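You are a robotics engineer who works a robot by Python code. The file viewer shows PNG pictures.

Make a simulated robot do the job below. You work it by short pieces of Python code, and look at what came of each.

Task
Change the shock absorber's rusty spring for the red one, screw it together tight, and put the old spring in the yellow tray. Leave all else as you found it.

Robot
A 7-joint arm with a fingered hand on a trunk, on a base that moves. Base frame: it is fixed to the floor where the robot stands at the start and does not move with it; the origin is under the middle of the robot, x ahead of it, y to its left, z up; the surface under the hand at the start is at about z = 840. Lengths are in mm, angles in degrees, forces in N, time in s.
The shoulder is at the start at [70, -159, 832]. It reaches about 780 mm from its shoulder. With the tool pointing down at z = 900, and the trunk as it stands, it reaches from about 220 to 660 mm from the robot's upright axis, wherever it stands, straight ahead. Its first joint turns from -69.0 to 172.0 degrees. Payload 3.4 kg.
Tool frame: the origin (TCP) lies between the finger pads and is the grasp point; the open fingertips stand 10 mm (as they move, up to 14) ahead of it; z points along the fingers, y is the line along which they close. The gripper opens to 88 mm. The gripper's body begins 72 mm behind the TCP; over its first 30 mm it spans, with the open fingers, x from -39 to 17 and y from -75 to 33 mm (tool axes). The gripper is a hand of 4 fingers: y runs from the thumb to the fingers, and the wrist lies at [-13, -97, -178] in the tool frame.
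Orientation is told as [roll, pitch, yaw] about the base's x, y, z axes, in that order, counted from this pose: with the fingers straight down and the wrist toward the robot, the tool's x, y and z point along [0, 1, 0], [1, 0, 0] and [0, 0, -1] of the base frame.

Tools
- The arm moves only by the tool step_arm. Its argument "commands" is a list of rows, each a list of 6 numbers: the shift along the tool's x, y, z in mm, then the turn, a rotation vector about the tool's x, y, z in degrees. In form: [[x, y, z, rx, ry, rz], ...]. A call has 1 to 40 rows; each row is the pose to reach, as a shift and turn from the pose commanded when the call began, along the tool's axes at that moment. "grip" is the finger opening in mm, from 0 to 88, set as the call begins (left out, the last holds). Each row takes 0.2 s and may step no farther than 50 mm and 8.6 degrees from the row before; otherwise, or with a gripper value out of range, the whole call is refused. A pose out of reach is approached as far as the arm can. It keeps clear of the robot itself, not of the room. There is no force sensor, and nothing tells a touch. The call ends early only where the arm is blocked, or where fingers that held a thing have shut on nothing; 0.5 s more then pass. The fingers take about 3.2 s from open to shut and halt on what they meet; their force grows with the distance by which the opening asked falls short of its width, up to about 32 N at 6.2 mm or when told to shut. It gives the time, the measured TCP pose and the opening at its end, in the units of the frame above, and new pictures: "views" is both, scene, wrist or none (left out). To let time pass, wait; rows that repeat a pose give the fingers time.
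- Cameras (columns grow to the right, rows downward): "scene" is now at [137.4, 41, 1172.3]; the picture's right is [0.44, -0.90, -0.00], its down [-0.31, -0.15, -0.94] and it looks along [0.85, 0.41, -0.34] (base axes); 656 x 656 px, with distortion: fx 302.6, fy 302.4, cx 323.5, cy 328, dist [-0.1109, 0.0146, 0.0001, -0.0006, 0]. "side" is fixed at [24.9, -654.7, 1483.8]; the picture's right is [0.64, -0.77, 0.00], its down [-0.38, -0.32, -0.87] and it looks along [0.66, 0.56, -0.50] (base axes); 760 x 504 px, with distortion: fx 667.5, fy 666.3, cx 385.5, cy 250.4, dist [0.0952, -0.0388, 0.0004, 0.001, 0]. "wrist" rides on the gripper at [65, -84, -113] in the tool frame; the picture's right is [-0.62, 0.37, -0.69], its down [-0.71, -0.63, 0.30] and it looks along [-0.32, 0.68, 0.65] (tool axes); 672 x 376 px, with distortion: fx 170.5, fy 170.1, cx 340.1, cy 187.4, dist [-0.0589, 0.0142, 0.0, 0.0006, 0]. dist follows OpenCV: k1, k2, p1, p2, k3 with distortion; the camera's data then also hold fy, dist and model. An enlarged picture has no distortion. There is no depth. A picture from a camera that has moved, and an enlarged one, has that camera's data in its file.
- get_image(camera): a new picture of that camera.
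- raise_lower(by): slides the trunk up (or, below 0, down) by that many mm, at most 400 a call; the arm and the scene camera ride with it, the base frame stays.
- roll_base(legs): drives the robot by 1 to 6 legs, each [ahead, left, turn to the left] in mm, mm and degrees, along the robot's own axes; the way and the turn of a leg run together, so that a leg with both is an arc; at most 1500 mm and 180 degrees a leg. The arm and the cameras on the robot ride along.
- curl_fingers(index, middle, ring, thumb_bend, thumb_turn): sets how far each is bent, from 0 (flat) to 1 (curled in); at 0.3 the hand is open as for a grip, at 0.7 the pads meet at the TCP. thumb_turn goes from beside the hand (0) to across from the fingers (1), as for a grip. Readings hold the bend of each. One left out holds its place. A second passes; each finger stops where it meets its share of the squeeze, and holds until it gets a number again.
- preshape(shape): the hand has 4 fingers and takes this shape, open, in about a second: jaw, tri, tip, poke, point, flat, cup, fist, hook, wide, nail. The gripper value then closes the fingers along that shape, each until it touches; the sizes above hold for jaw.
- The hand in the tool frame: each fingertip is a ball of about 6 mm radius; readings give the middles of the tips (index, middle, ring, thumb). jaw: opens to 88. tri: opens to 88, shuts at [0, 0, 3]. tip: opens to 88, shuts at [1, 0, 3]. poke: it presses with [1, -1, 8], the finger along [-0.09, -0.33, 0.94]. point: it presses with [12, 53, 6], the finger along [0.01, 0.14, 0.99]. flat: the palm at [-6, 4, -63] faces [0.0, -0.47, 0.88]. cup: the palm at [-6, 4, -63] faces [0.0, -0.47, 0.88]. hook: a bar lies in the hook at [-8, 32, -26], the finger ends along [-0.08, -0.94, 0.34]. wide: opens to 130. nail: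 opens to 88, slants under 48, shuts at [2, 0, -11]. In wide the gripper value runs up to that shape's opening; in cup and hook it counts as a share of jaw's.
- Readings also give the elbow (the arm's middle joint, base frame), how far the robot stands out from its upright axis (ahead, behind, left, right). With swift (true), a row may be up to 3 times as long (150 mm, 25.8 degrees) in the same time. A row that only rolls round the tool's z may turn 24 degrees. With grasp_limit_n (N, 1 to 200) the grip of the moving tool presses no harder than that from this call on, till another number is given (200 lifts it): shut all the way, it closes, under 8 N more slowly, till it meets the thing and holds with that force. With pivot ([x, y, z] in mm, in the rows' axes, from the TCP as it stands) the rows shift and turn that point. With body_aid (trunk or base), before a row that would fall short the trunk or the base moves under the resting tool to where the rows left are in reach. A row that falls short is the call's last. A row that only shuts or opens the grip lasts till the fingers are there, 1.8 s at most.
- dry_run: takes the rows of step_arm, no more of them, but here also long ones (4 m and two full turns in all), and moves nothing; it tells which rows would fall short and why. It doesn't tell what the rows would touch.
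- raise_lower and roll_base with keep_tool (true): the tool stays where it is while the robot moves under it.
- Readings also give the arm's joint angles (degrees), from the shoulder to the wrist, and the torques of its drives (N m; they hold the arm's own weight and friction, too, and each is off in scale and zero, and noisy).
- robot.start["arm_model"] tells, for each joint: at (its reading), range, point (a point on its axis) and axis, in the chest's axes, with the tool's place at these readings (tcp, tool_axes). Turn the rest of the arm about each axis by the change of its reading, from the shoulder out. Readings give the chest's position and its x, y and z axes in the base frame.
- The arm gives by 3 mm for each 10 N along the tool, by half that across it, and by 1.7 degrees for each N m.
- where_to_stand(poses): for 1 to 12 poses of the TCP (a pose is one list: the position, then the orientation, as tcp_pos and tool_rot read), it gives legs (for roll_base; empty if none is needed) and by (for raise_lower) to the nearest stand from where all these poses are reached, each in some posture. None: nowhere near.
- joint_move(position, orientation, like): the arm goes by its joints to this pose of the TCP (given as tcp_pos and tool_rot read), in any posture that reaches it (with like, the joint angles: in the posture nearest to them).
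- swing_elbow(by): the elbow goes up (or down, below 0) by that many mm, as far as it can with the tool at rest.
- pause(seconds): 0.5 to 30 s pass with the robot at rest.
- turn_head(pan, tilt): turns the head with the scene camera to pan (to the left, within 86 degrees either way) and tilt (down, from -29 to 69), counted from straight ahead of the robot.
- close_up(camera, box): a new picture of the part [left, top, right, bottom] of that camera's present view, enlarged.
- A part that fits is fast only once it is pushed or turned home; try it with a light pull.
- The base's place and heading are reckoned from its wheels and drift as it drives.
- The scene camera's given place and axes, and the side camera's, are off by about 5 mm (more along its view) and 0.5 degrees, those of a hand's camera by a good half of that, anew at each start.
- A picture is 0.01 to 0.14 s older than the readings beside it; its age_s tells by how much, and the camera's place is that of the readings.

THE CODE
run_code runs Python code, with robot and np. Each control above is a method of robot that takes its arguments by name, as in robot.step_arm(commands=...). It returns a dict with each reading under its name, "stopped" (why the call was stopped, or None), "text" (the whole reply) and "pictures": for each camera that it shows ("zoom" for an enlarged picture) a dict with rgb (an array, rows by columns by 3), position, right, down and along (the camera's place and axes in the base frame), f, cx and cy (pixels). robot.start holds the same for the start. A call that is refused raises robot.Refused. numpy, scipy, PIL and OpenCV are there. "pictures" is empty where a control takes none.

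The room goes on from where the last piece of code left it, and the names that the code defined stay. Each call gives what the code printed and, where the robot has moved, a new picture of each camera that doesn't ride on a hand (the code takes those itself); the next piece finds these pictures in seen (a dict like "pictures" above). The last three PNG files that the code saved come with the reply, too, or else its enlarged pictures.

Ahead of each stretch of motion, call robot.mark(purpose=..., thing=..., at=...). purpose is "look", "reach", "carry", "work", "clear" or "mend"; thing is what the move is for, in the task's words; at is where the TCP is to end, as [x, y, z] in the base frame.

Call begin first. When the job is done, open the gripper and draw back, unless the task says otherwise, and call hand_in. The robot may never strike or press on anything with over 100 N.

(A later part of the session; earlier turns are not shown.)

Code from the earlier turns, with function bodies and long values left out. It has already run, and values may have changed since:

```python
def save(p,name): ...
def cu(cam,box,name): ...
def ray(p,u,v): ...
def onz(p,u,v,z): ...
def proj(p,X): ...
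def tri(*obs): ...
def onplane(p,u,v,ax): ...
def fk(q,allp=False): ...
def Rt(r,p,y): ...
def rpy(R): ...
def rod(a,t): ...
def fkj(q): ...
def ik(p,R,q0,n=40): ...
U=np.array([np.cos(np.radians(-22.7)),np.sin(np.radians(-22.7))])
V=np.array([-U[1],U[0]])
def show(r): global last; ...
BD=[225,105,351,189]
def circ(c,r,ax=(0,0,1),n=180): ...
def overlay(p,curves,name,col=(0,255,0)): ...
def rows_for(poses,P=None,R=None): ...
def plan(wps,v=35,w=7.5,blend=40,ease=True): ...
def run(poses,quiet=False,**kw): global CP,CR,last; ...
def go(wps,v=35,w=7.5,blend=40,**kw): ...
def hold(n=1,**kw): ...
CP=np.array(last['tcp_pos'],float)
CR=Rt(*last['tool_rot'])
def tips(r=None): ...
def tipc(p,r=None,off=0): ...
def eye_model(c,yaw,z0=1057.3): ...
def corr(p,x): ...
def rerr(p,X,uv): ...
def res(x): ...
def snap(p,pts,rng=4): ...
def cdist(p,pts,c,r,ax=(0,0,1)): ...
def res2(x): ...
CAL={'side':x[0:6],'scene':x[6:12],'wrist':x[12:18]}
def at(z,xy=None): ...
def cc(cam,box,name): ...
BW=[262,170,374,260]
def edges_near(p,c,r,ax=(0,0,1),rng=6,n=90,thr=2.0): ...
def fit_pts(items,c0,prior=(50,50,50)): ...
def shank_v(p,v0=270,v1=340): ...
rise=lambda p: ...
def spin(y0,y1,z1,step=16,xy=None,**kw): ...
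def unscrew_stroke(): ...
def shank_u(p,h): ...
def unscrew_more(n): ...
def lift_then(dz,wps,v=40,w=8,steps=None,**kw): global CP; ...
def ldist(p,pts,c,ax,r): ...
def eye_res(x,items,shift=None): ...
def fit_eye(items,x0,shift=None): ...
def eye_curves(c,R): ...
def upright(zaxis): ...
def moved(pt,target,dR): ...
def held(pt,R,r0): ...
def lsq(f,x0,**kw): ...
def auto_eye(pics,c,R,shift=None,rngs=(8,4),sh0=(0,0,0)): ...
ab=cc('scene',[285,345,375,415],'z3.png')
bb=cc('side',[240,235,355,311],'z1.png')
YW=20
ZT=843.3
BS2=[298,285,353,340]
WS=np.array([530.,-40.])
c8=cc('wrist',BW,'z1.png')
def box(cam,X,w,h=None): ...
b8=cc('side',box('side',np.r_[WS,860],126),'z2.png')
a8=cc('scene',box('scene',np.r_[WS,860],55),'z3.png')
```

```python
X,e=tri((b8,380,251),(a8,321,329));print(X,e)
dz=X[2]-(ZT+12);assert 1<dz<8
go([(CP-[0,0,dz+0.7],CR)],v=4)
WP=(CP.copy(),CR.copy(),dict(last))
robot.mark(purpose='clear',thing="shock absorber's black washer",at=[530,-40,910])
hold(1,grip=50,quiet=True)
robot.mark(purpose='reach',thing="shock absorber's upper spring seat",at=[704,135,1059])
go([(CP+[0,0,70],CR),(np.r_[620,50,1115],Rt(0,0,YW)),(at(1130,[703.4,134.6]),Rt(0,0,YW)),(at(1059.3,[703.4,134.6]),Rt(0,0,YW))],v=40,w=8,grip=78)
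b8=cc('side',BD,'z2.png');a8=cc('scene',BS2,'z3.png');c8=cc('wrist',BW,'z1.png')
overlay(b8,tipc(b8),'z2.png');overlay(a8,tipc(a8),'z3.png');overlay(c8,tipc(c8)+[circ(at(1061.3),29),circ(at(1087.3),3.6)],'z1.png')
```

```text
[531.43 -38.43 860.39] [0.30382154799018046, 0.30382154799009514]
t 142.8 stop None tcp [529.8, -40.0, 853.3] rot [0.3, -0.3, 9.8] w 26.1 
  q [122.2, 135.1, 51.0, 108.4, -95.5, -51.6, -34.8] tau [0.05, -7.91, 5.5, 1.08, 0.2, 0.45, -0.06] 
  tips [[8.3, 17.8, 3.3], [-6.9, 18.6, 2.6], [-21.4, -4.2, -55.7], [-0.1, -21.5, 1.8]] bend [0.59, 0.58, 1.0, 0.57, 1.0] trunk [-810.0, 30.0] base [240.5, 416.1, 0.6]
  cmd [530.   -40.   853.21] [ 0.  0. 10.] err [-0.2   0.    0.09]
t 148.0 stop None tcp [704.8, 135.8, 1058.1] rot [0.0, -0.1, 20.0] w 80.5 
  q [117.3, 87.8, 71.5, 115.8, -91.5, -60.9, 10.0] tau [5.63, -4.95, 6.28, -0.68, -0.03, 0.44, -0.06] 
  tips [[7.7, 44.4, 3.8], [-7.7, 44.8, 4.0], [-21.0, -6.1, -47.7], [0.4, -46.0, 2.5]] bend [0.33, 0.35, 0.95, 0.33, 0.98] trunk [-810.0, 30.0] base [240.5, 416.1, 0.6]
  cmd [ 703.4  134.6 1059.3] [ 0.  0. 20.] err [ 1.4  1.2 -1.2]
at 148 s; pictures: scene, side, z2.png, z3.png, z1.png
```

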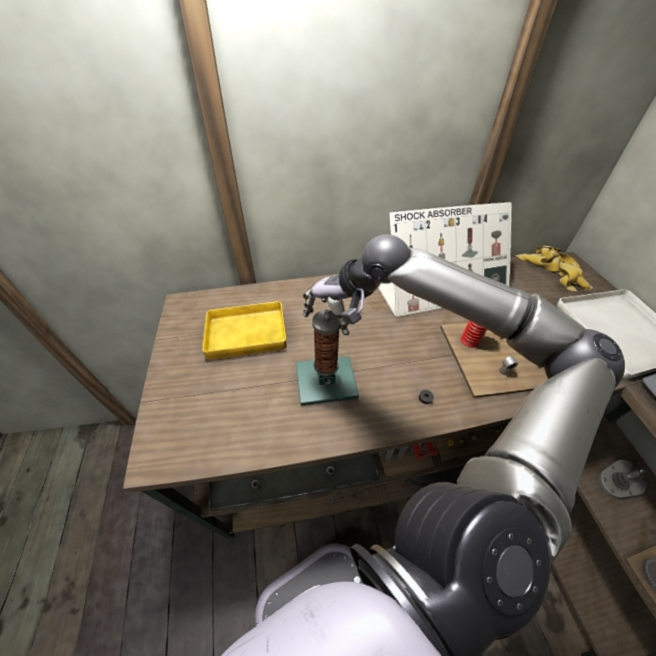

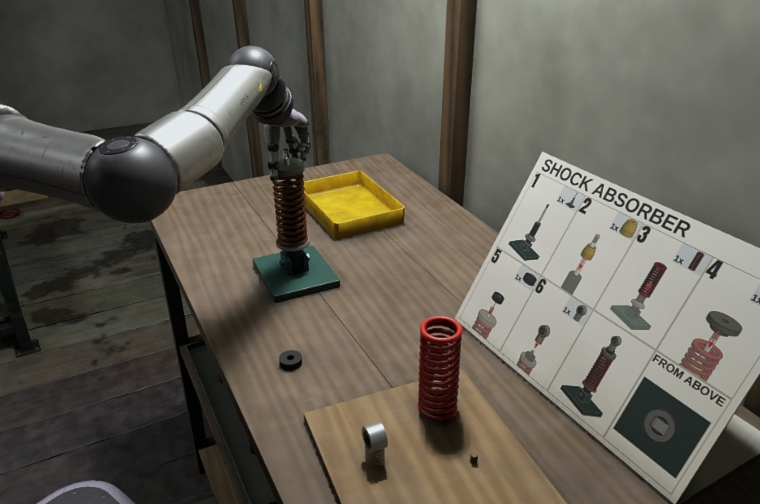

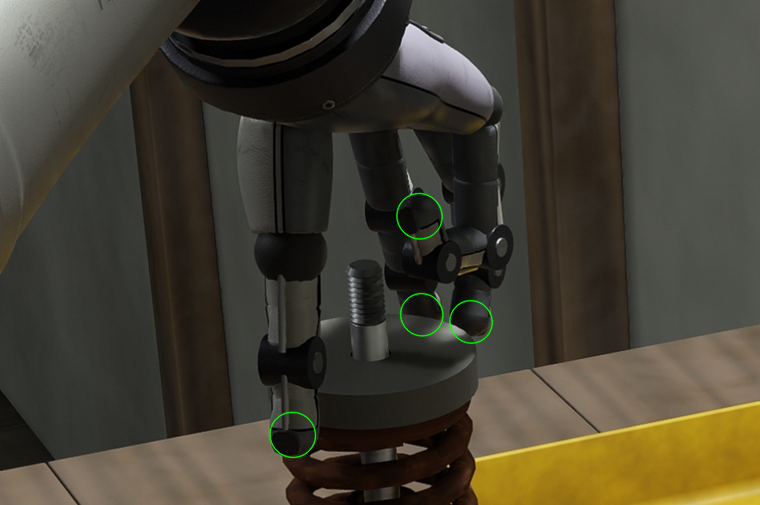

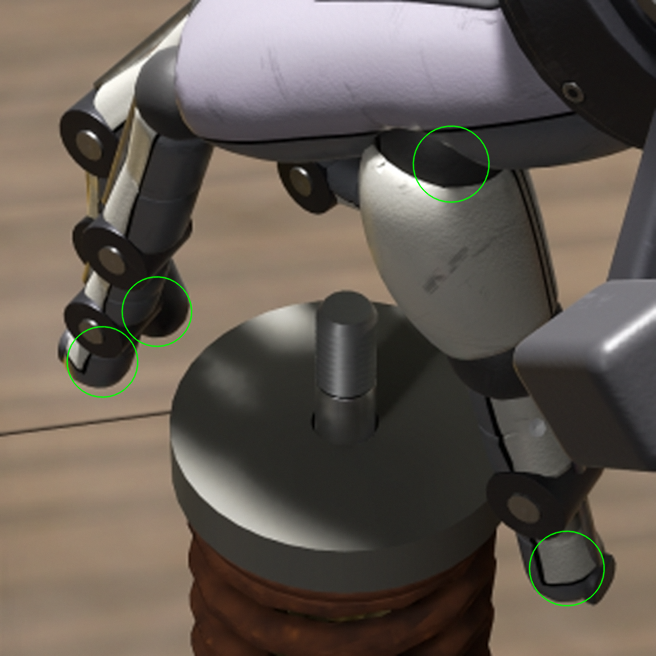

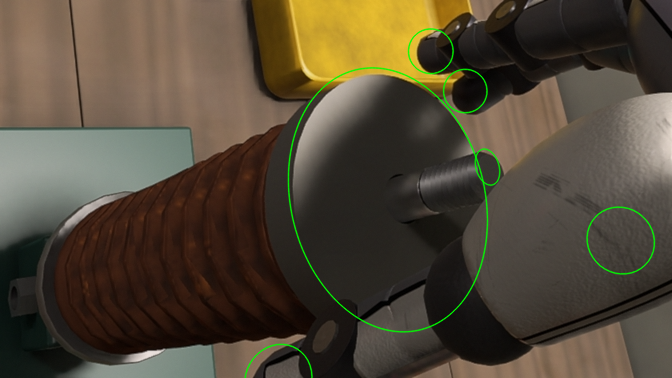

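```python
hold(1,grip=0,grasp_limit_n=12)
b8=cc('side',BD,'z2.png');a8=cc('scene',BS2,'z3.png');c8=cc('wrist',BW,'z1.png');SG=dict(last);cS=c8
```

```text
t 151.9 stop None tcp [705.1, 135.8, 1057.9] rot [0.0, 0.0, 20.0] w 52.1 
  q [117.3, 87.8, 71.5, 115.8, -91.5, -60.9, 10.1] tau [6.24, -4.69, 6.16, -0.32, 0.08, 0.16, -0.02] 
  tips [[8.7, 28.4, 2.8], [-7.4, 30.1, 2.5], [-21.8, -3.5, -55.0], [-0.5, -34.2, 2.5]] bend [0.49, 0.49, 1.0, 0.45, 0.99] trunk [-810.0, 30.0] base [240.5, 416.0, 0.6]
  cmd [ 703.4  134.6 1059.3] [ 0.  0. 20.] err [ 1.7  1.2 -1.4]
at 152 s; pictures: scene, side, z2.png, z3.png, z1.png
```

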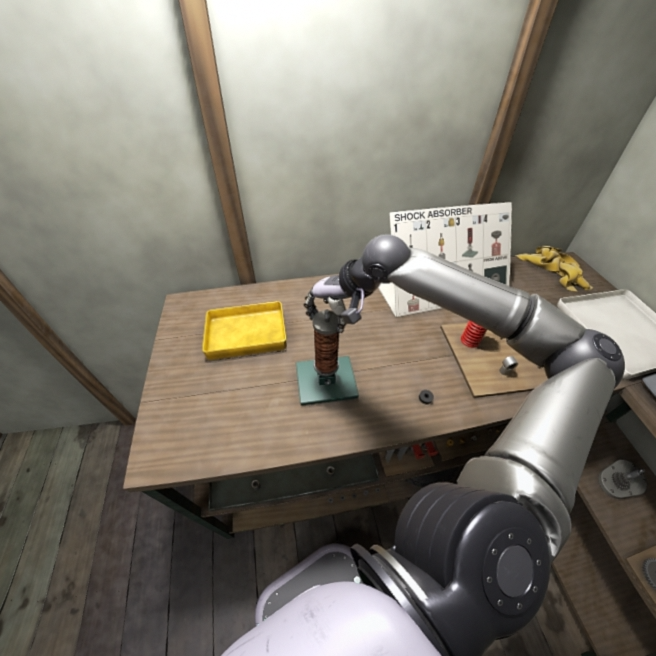

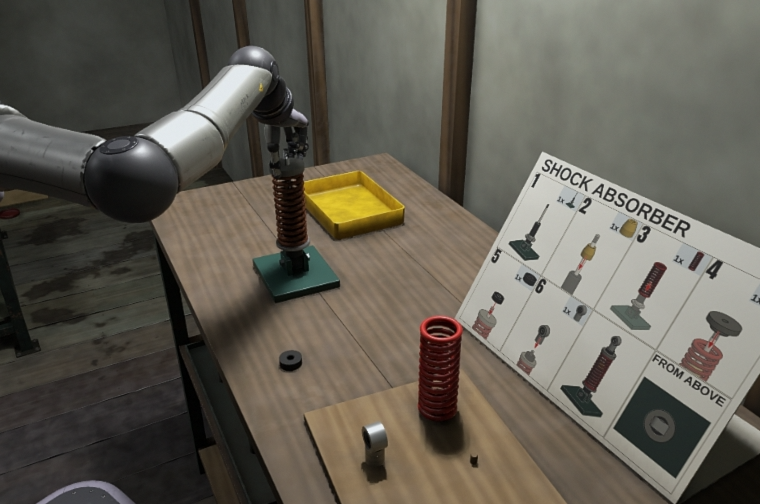

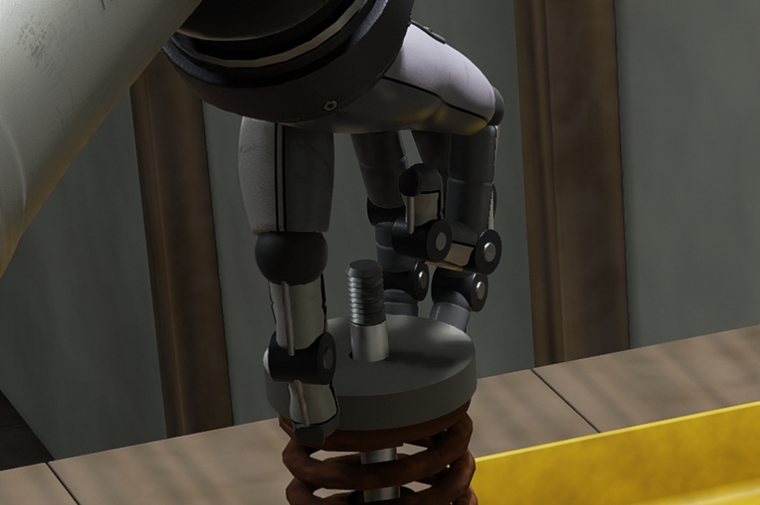

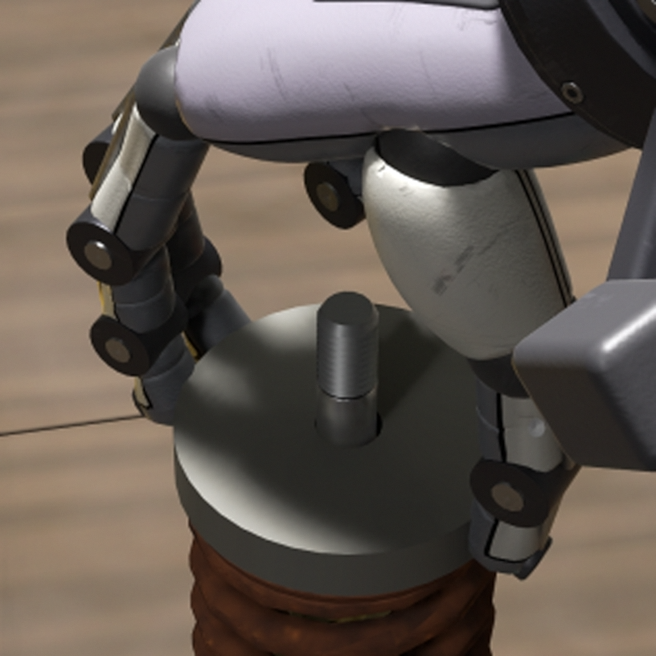

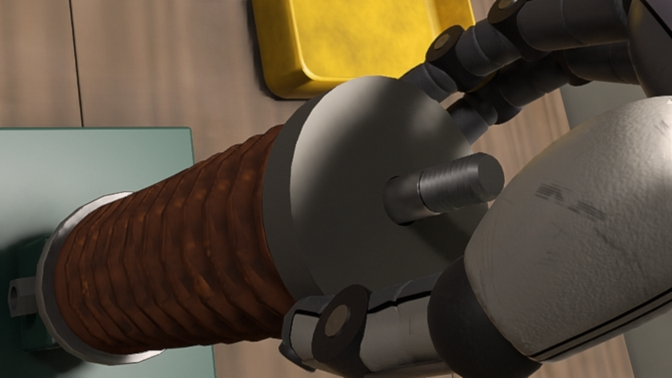

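```python
SS=np.array([650.,-70.])
robot.mark(purpose='carry',thing="shock absorber's upper spring seat",at=[650,-70,858])
go([(CP+[0,0,62],CR)],v=8)
b8=cc('side',BD,'z2.png');a8=cc('scene',BS2,'z3.png');c8=cc('wrist',BW,'z1.png')
b8['rgb']=np.clip(b8['rgb']*2.0,0,255).astype(np.uint8);save(b8,'z2.png')
```

```text
t 154.3 stop None tcp [702.1, 134.7, 1120.4] rot [0.0, 0.0, 20.0] w 52.0 
  q [123.6, 85.4, 76.0, 112.8, -85.7, -70.4, 9.5] tau [6.68, -7.53, 6.62, -1.22, -0.02, 0.46, -0.03] 
  tips [[8.7, 28.4, 2.8], [-7.4, 30.1, 2.5], [-21.8, -3.5, -55.0], [-0.5, -34.2, 2.5]] bend [0.49, 0.49, 1.0, 0.44, 0.99] trunk [-810.0, 30.0] base [240.4, 416.0, 0.6]
  cmd [ 703.4  134.6 1121.3] [ 0.  0. 20.] err [-1.3  0.1 -0.9]
at 154 s; pictures: scene, side, z3.png, z1.png, z2.png
```

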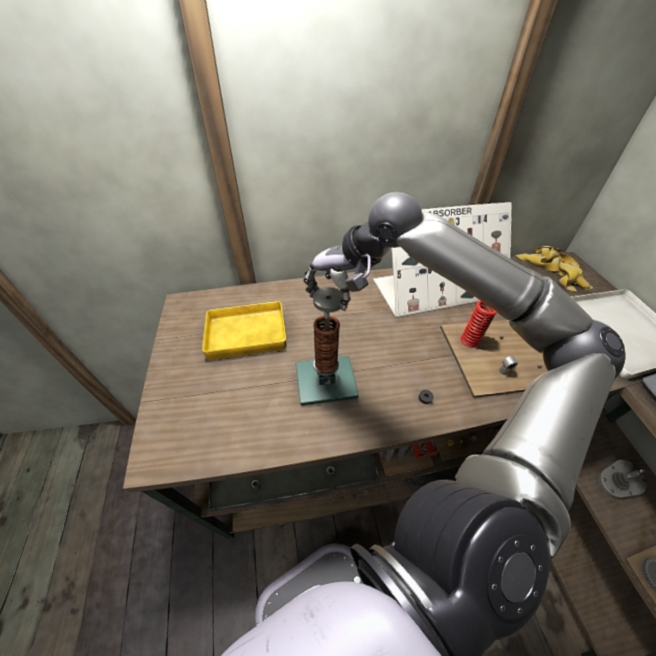

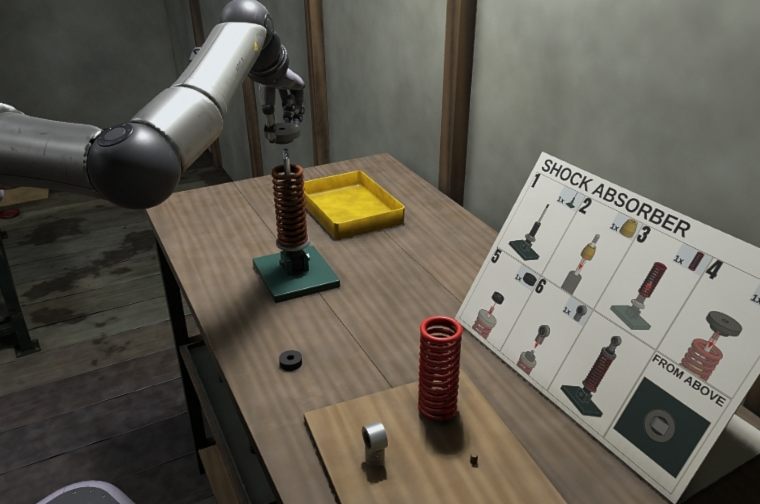

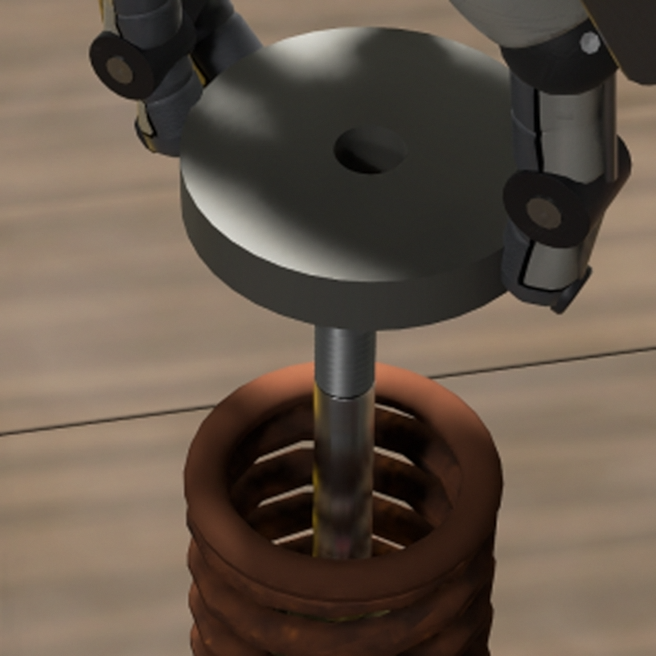

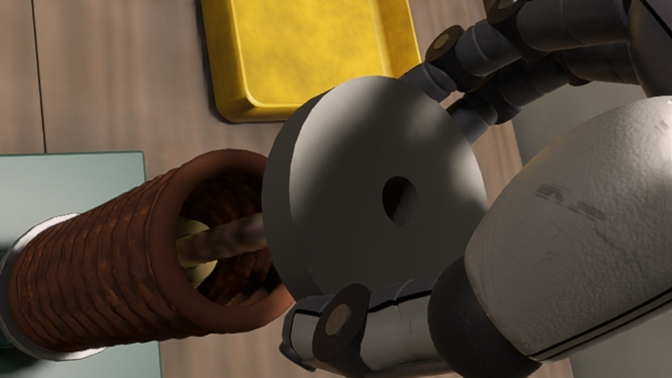

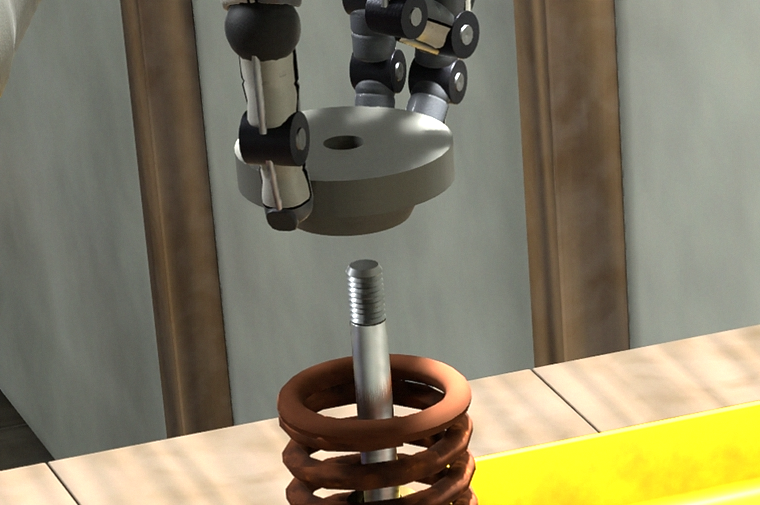

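```python
X,e=tri((b8,343,142),(a8,370,150));print('seat top',X,e)
n=(X-b8['position'])[:2];n/=np.linalg.norm(n)
zb=onplane(b8,350,236,X[:2]-16*n)[1];HSEAT=X[2]-zb;print('height',HSEAT,onplane(b8,414,207,X[:2]),onplane(b8,409,216,X[:2]))
top_over_tcp=X[2]-last['tcp_pos'][2];print(top_over_tcp)
assert 16<HSEAT<24
zt=ZT+HSEAT-top_over_tcp
go([(np.r_[680,20,1122],Rt(0,0,YW)),(np.r_[SS,950],Rt(0,0,10)),(np.r_[SS,zt+7],Rt(0,0,10))],v=38)
b8=cc('side',box('side',np.r_[SS,865],126),'z2.png');a8=cc('scene',box('scene',np.r_[SS,865],55),'z3.png');c8=cc('wrist',BW,'z1.png')
```

```text
seat top [ 699.14  134.24 1123.65] [0.0690982212451105, 0.0690982212449622]
height 20.415542787697404 [  17.56 1104.37] [  16.05 1101.9 ]
3.248674480933687
t 157.4 stop None tcp [648.8, -69.2, 867.2] rot [0.1, 0.1, 10.2] w 51.9 
  q [115.5, 100.6, 43.8, 87.7, -73.4, -35.3, -33.1] tau [4.03, -8.03, 6.25, -0.47, 0.25, 0.49, -0.08] 
  tips [[8.7, 28.4, 2.8], [-7.4, 30.1, 2.5], [-21.8, -3.5, -55.0], [-0.5, -34.2, 2.5]] bend [0.49, 0.49, 1.0, 0.44, 0.99] trunk [-810.0, 30.0] base [240.5, 416.1, 0.6]
  cmd [650.   -70.   867.47] [ 0.  0. 10.] err [-1.2   0.8  -0.27]
at 157 s; pictures: scene, side, z2.png, z3.png, z1.png
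```

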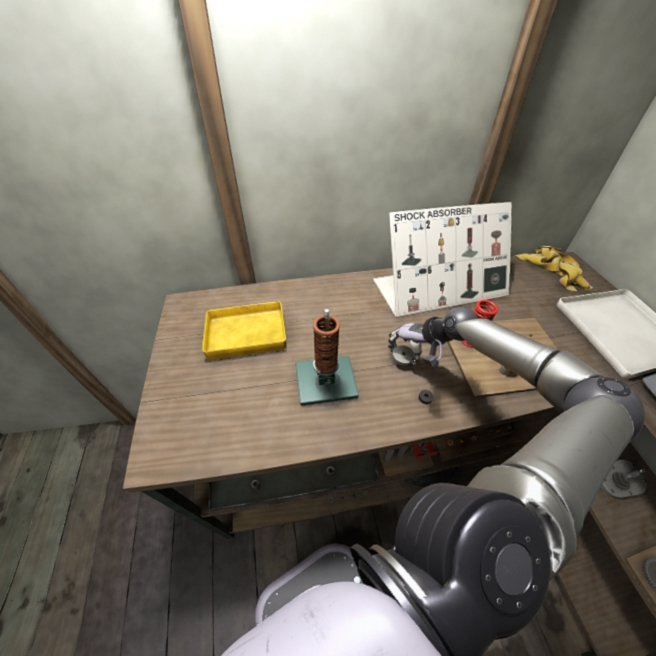

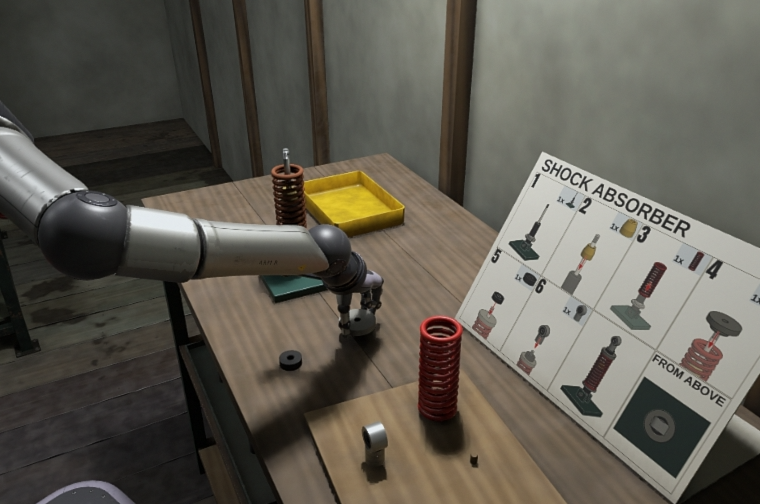

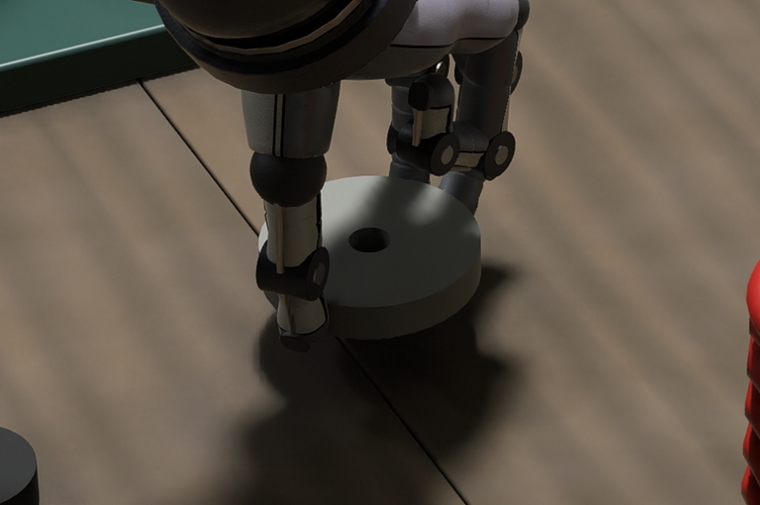

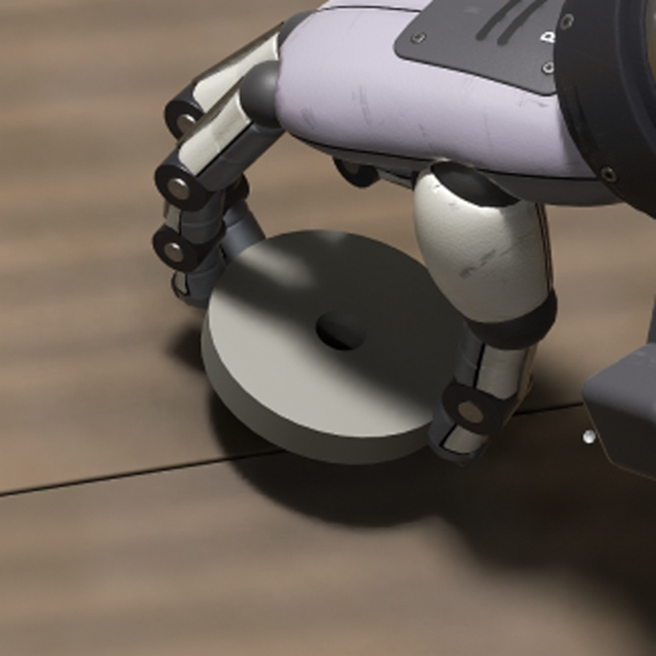

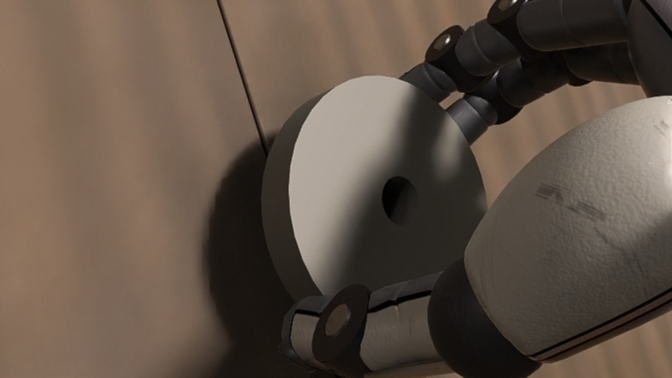

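```python
X,e=tri((b8,369,239.5),(a8,340,330));print(X,e)
dz=X[2]-(ZT+20);assert 3<dz<11
go([(CP-[0,0,dz+0.4],CR)],v=4)
SP_=(CP.copy(),CR.copy(),dict(last))
robot.mark(purpose='clear',thing="shock absorber's upper spring seat",at=[650,-70,920])
hold(1,grip=76,quiet=True)
robot.mark(purpose='reach',thing="rusty spring",at=[704,135,1039])
go([(CP+[0,0,70],CR),(np.r_[660,20,1120],Rt(0,0,YW)),(at(1130,[704.2,134.8]),Rt(0,0,YW)),(at(1065,[704.2,134.8]),Rt(0,0,YW)),(at(1039,[704.2,134.8]),Rt(0,0,YW))],v=36,w=8)
b8=cc('side',[225,120,351,204],'z2.png');a8=cc('scene',[195,285,295,385],'z3.png');c8=cc('wrist',[240,150,400,290],'z1.png')
```

```text
[646.69 -68.37 871.96] [0.09677570619554661, 0.09677570619540665]
t 158.6 stop None tcp [648.3, -70.5, 857.5] rot [0.1, 0.1, 10.1] w 51.9 
  q [115.7, 99.3, 41.2, 86.3, -70.7, -33.2, -35.1] tau [3.77, -7.68, 6.05, -0.06, 0.18, 0.48, -0.03] 
  tips [[8.7, 28.4, 2.8], [-7.4, 30.1, 2.5], [-21.8, -3.5, -55.0], [-0.5, -34.2, 2.5]] bend [0.49, 0.49, 1.0, 0.44, 0.99] trunk [-810.0, 30.0] base [240.5, 416.1, 0.6]
  cmd [650.   -70.   858.41] [ 0.  0. 10.] err [-1.7  -0.5  -0.91]
t 163.9 stop None tcp [703.2, 135.3, 1036.5] rot [0.0, -0.2, 19.9] w 75.9 
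  q [116.3, 89.1, 69.0, 117.1, -93.6, -57.8, 10.5] tau [5.26, -4.77, 5.95, -0.35, -0.09, 0.52, -0.06] 
  tips [[6.8, 43.3, 3.0], [-6.8, 42.9, 3.0], [-21.4, -6.8, -46.0], [-0.3, -43.7, 3.3]] bend [0.36, 0.36, 0.95, 0.35, 0.98] trunk [-810.0, 30.0] base [240.5, 416.1, 0.6]
  cmd [ 704.2  134.8 1039. ] [ 0.  0. 20.] err [-1.   0.5 -2.5]
at 164 s; pictures: scene, side, z2.png, z3.png, z1.png
```

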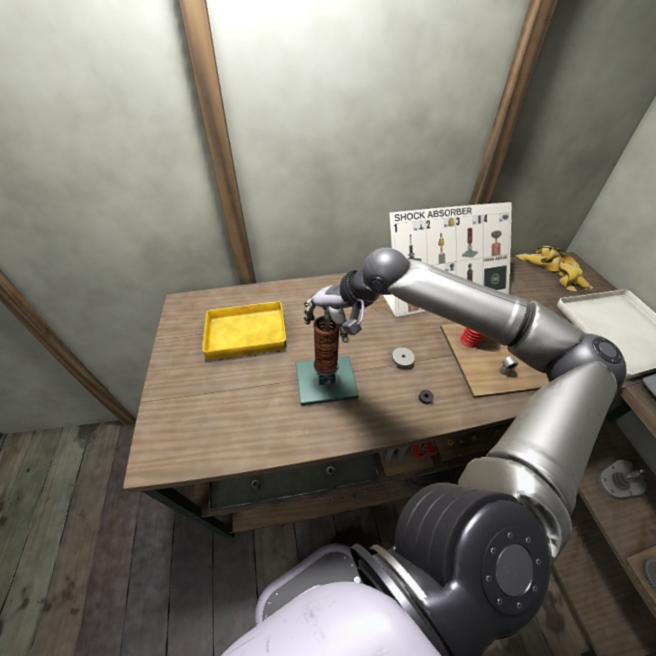

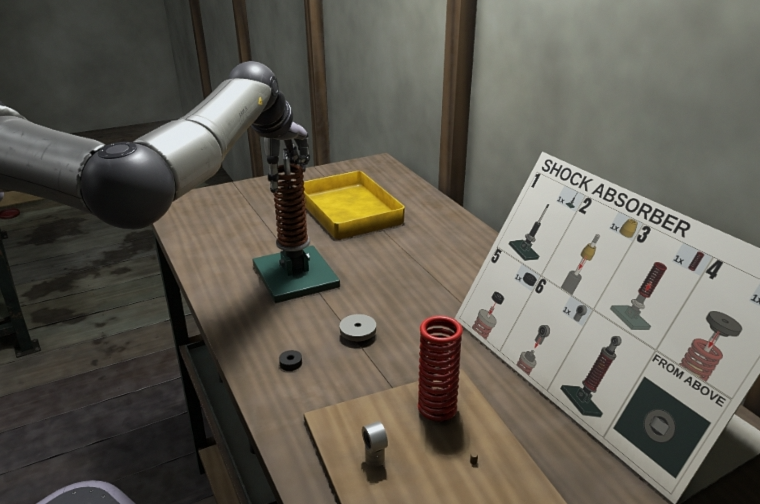

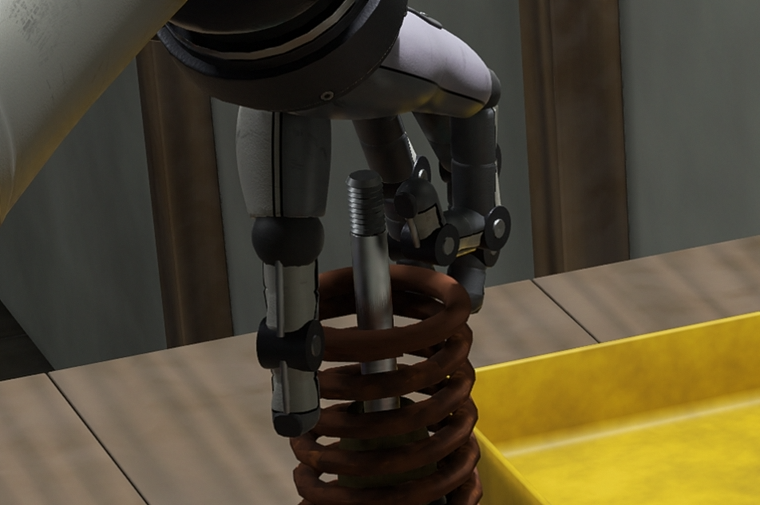

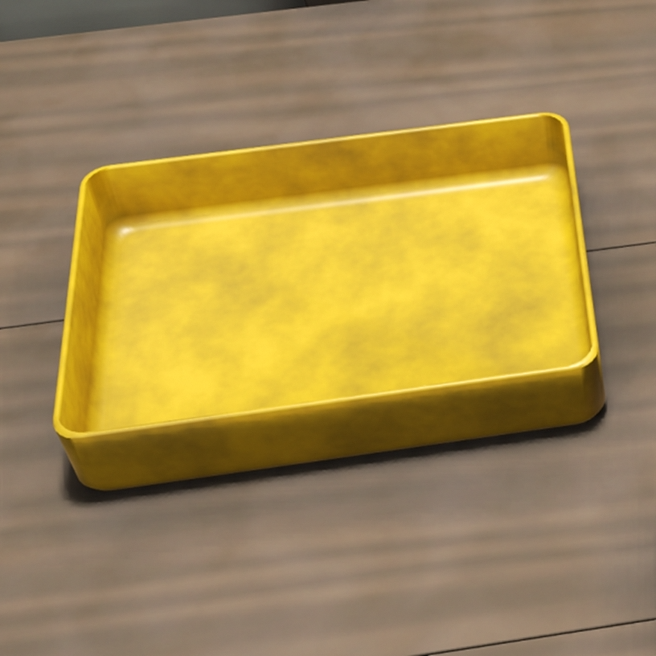

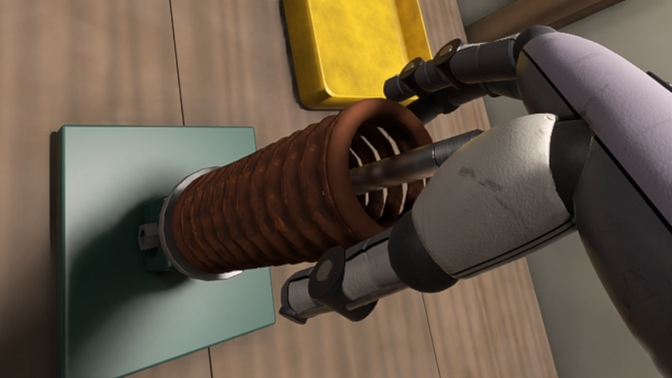

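```python
TC=np.array([onz(a8,*q,881) for q in [(82,168),(567,110),(600,363),(52,437)]]);print(TC,TC.mean(0),TC[:,:2]@U,TC[:,:2]@V)
lp=snap(bb,[(238,40),(239,56),(250,70),(280,84),(320,90),(360,88),(400,78),(435,60),(455,38),(456,20)],4)
lq=snap(ab,[(208,200),(208,222),(215,245),(235,266),(265,280),(300,284),(335,278),(365,260),(384,235),(390,208)],3)
print('lower seat',fit_pts([(bb,lp,30,0),(ab,lq,30,0)],[704,135,915]))
hold(1,grip=0,grasp_limit_n=16);OG=dict(last)
b8=cc('side',[200,135,380,255],'z2.png');a8=cc('scene',[290,295,370,375],'z3.png');c8=cc('wrist',[240,150,400,290],'z1.png')
```

```text
[[1076.81  309.3   881.  ]
 [ 991.49  106.75  881.  ]
 [ 845.77  167.79  881.  ]
 [ 930.9   369.33  881.  ]] [961.24 238.29 881.  ] [874.04 873.49 715.5  716.26] [700.88 481.1  481.18 699.96]
lower seat (array([704.08, 134.75, 917.47]), 0.12412608338940948)
t 166.2 stop None tcp [704.7, 136.8, 1039.4] rot [0.0, -0.2, 19.9] w 45.2 
  q [116.3, 88.9, 69.0, 116.9, -93.5, -57.7, 10.3] tau [6.0, -5.23, 6.29, -0.79, -0.09, 0.34, -0.08] 
  tips [[7.4, 29.9, 2.9], [-7.9, 30.1, 3.2], [-21.0, -6.0, -51.8], [-0.3, -28.7, 2.4]] bend [0.48, 0.48, 0.99, 0.5, 1.0] trunk [-810.0, 30.0] base [240.5, 416.1, 0.6]
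  cmd [ 704.2  134.8 1039. ] [ 0.  0. 20.] err [0.5 2.  0.4]
at 166 s; pictures: scene, side, z2.png, z3.png, z1.png
```

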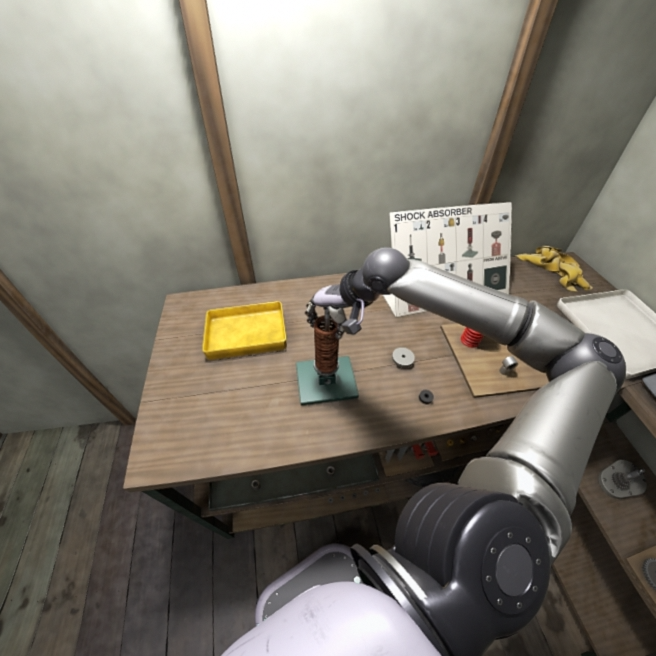

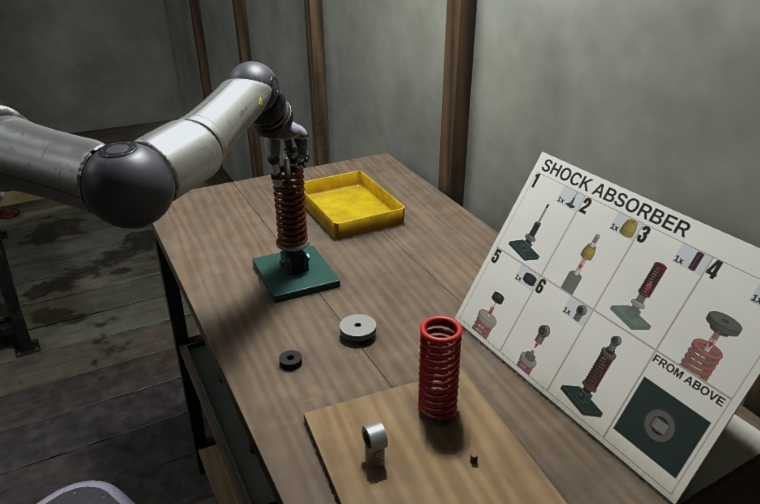

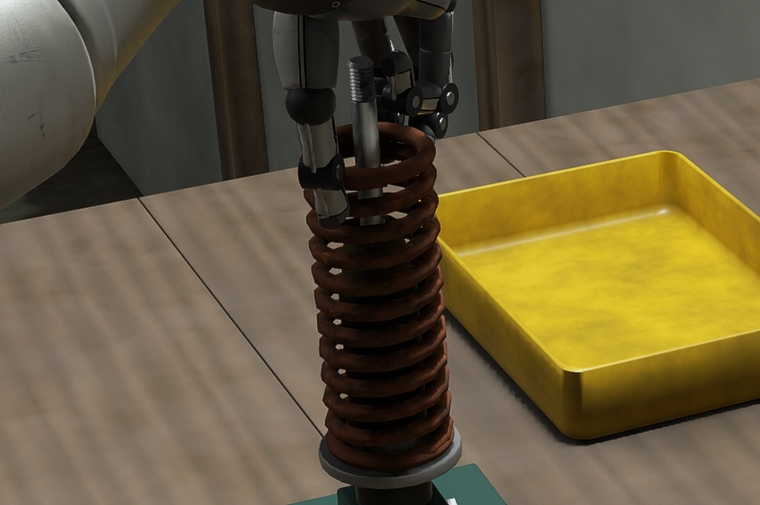

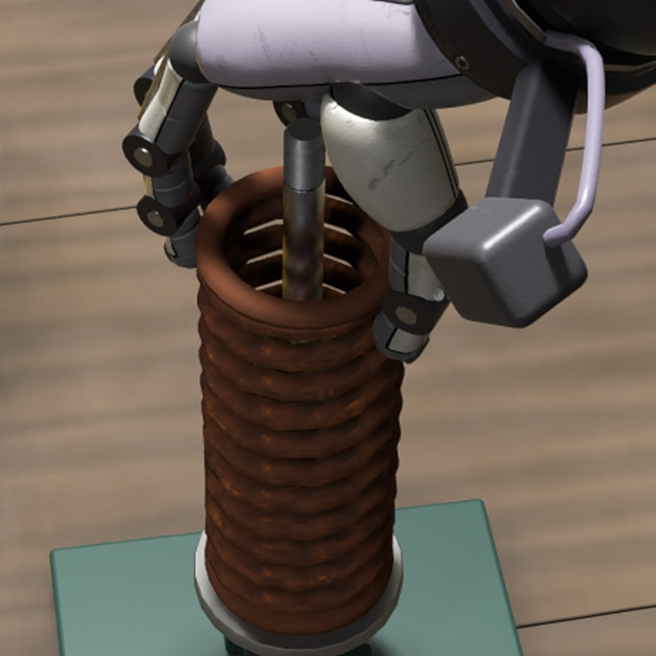

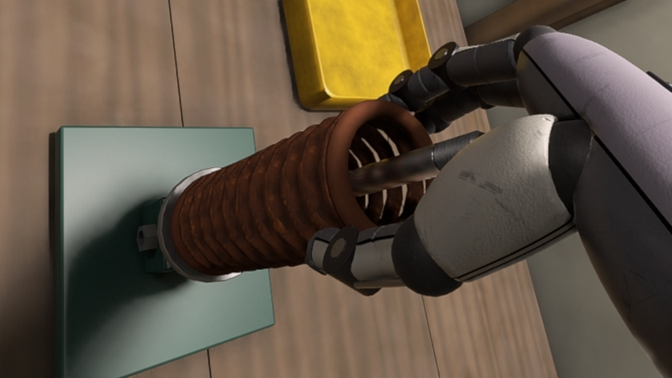

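```python
TS=785*U+580*V
robot.mark(purpose='carry',thing="rusty spring",at=[round(TS[0]),round(TS[1]),969])
go([(CP+[0,0,192],CR)],v=14)
b8=cc('side',[130,40,440,246],'z2.png');a8=cc('scene',[270,240,390,360],'z3.png');c8=cc('wrist',[240,150,400,290],'z1.png')
```

```text
t 170.0 stop None tcp [703.0, 136.0, 1230.8] rot [0.1, -0.1, 19.8] w 43.9 
  q [130.4, 75.0, 85.2, 99.6, -78.3, -84.9, 8.5] tau [8.82, -8.84, 7.32, -1.77, -0.07, 0.78, -0.02] 
  tips [[7.7, 29.1, 3.1], [-7.5, 30.0, 2.9], [-21.0, -3.2, -55.9], [-0.3, -28.7, 2.4]] bend [0.48, 0.48, 1.0, 0.51, 1.0] trunk [-810.0, 30.0] base [240.5, 416.1, 0.6]
  cmd [ 704.2  134.8 1231. ] [ 0.  0. 20.] err [-1.2  1.2 -0.2]
at 170 s; pictures: scene, side, z2.png, z3.png, z1.png
```

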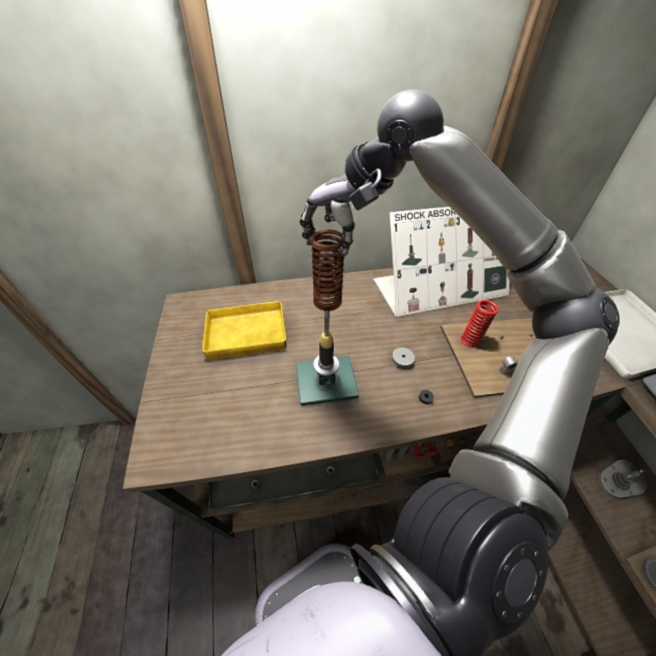

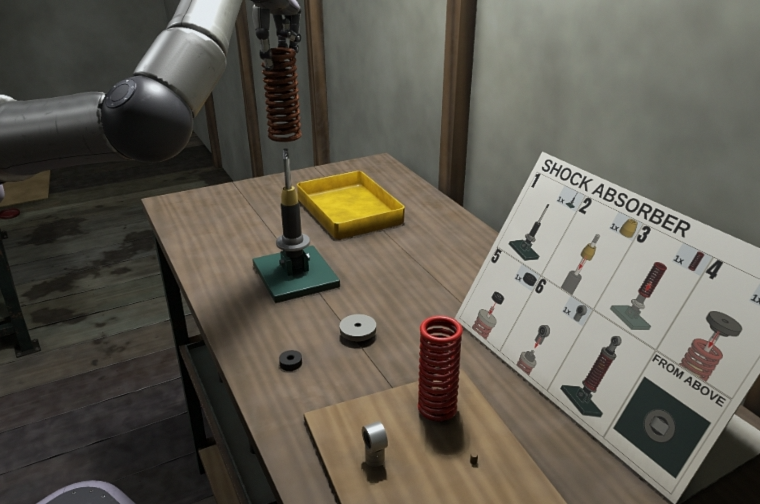

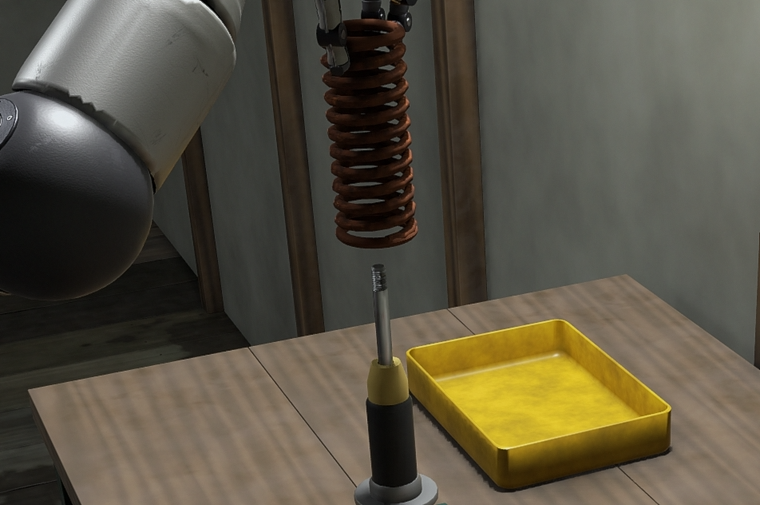

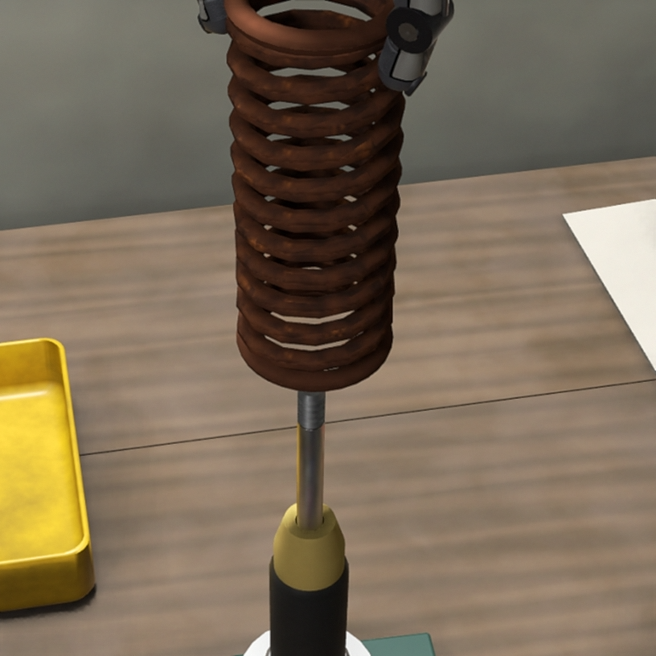

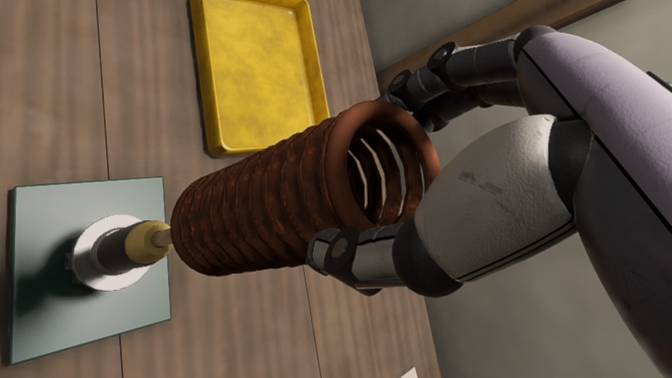

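```python
TS=772*U+615*V
robot.mark(purpose='carry',thing="rusty spring",at=[round(TS[0]),round(TS[1]),969])
pl=plan([(np.r_[TS-[40,15],1225],Rt(0,0,-12)),(np.r_[TS,1070],Rt(0,0,-15)),(np.r_[TS,978],Rt(0,0,-15))],v=32,w=6,blend=70)
t=robot.dry_run(commands=rows_for(pl))['text'];print(t)
assert t.startswith('every row')
run(pl);print(last['elbow'])
BT=box('side',np.r_[TS,915],150);b8=cc('side',BT,'z2.png');BTS=box('scene',np.r_[TS,915],90);a8=cc('scene',BTS,'z3.png');c9=cc('wrist',[240,150,400,290],'z1.png')
```

```text
every row is in reach
fingertips at the last pose, as now bent (base frame): [[979.0, 271.0, 975.0], [976.0, 256.0, 975.0], [940.0, 251.0, 1033.0], [921.0, 278.0, 975.0]]
t 175.0 stop None tcp [949.5, 270.1, 978.6] rot [0.1, 0.0, -14.9] w 43.7 
  q [96.6, 21.5, 67.2, 50.1, -101.7, -53.1, 53.9] tau [17.02, 0.31, 5.54, -2.31, -0.45, 0.54, -0.04] 
  tips [[6.4, 29.3, 3.6], [-7.5, 30.0, 2.9], [-21.0, -3.2, -55.9], [-1.1, -31.0, 3.2]] bend [0.49, 0.48, 1.0, 0.51, 1.0] trunk [-810.0, 30.0] base [240.5, 416.1, 0.6]
  cmd [949.53 269.44 978.  ] [  0.   0. -15.] err [-0.03  0.66  0.6 ]
[580.8, 182.3, 1207.1]
at 175 s; pictures: scene, side, z2.png, z3.png, z1.png
```

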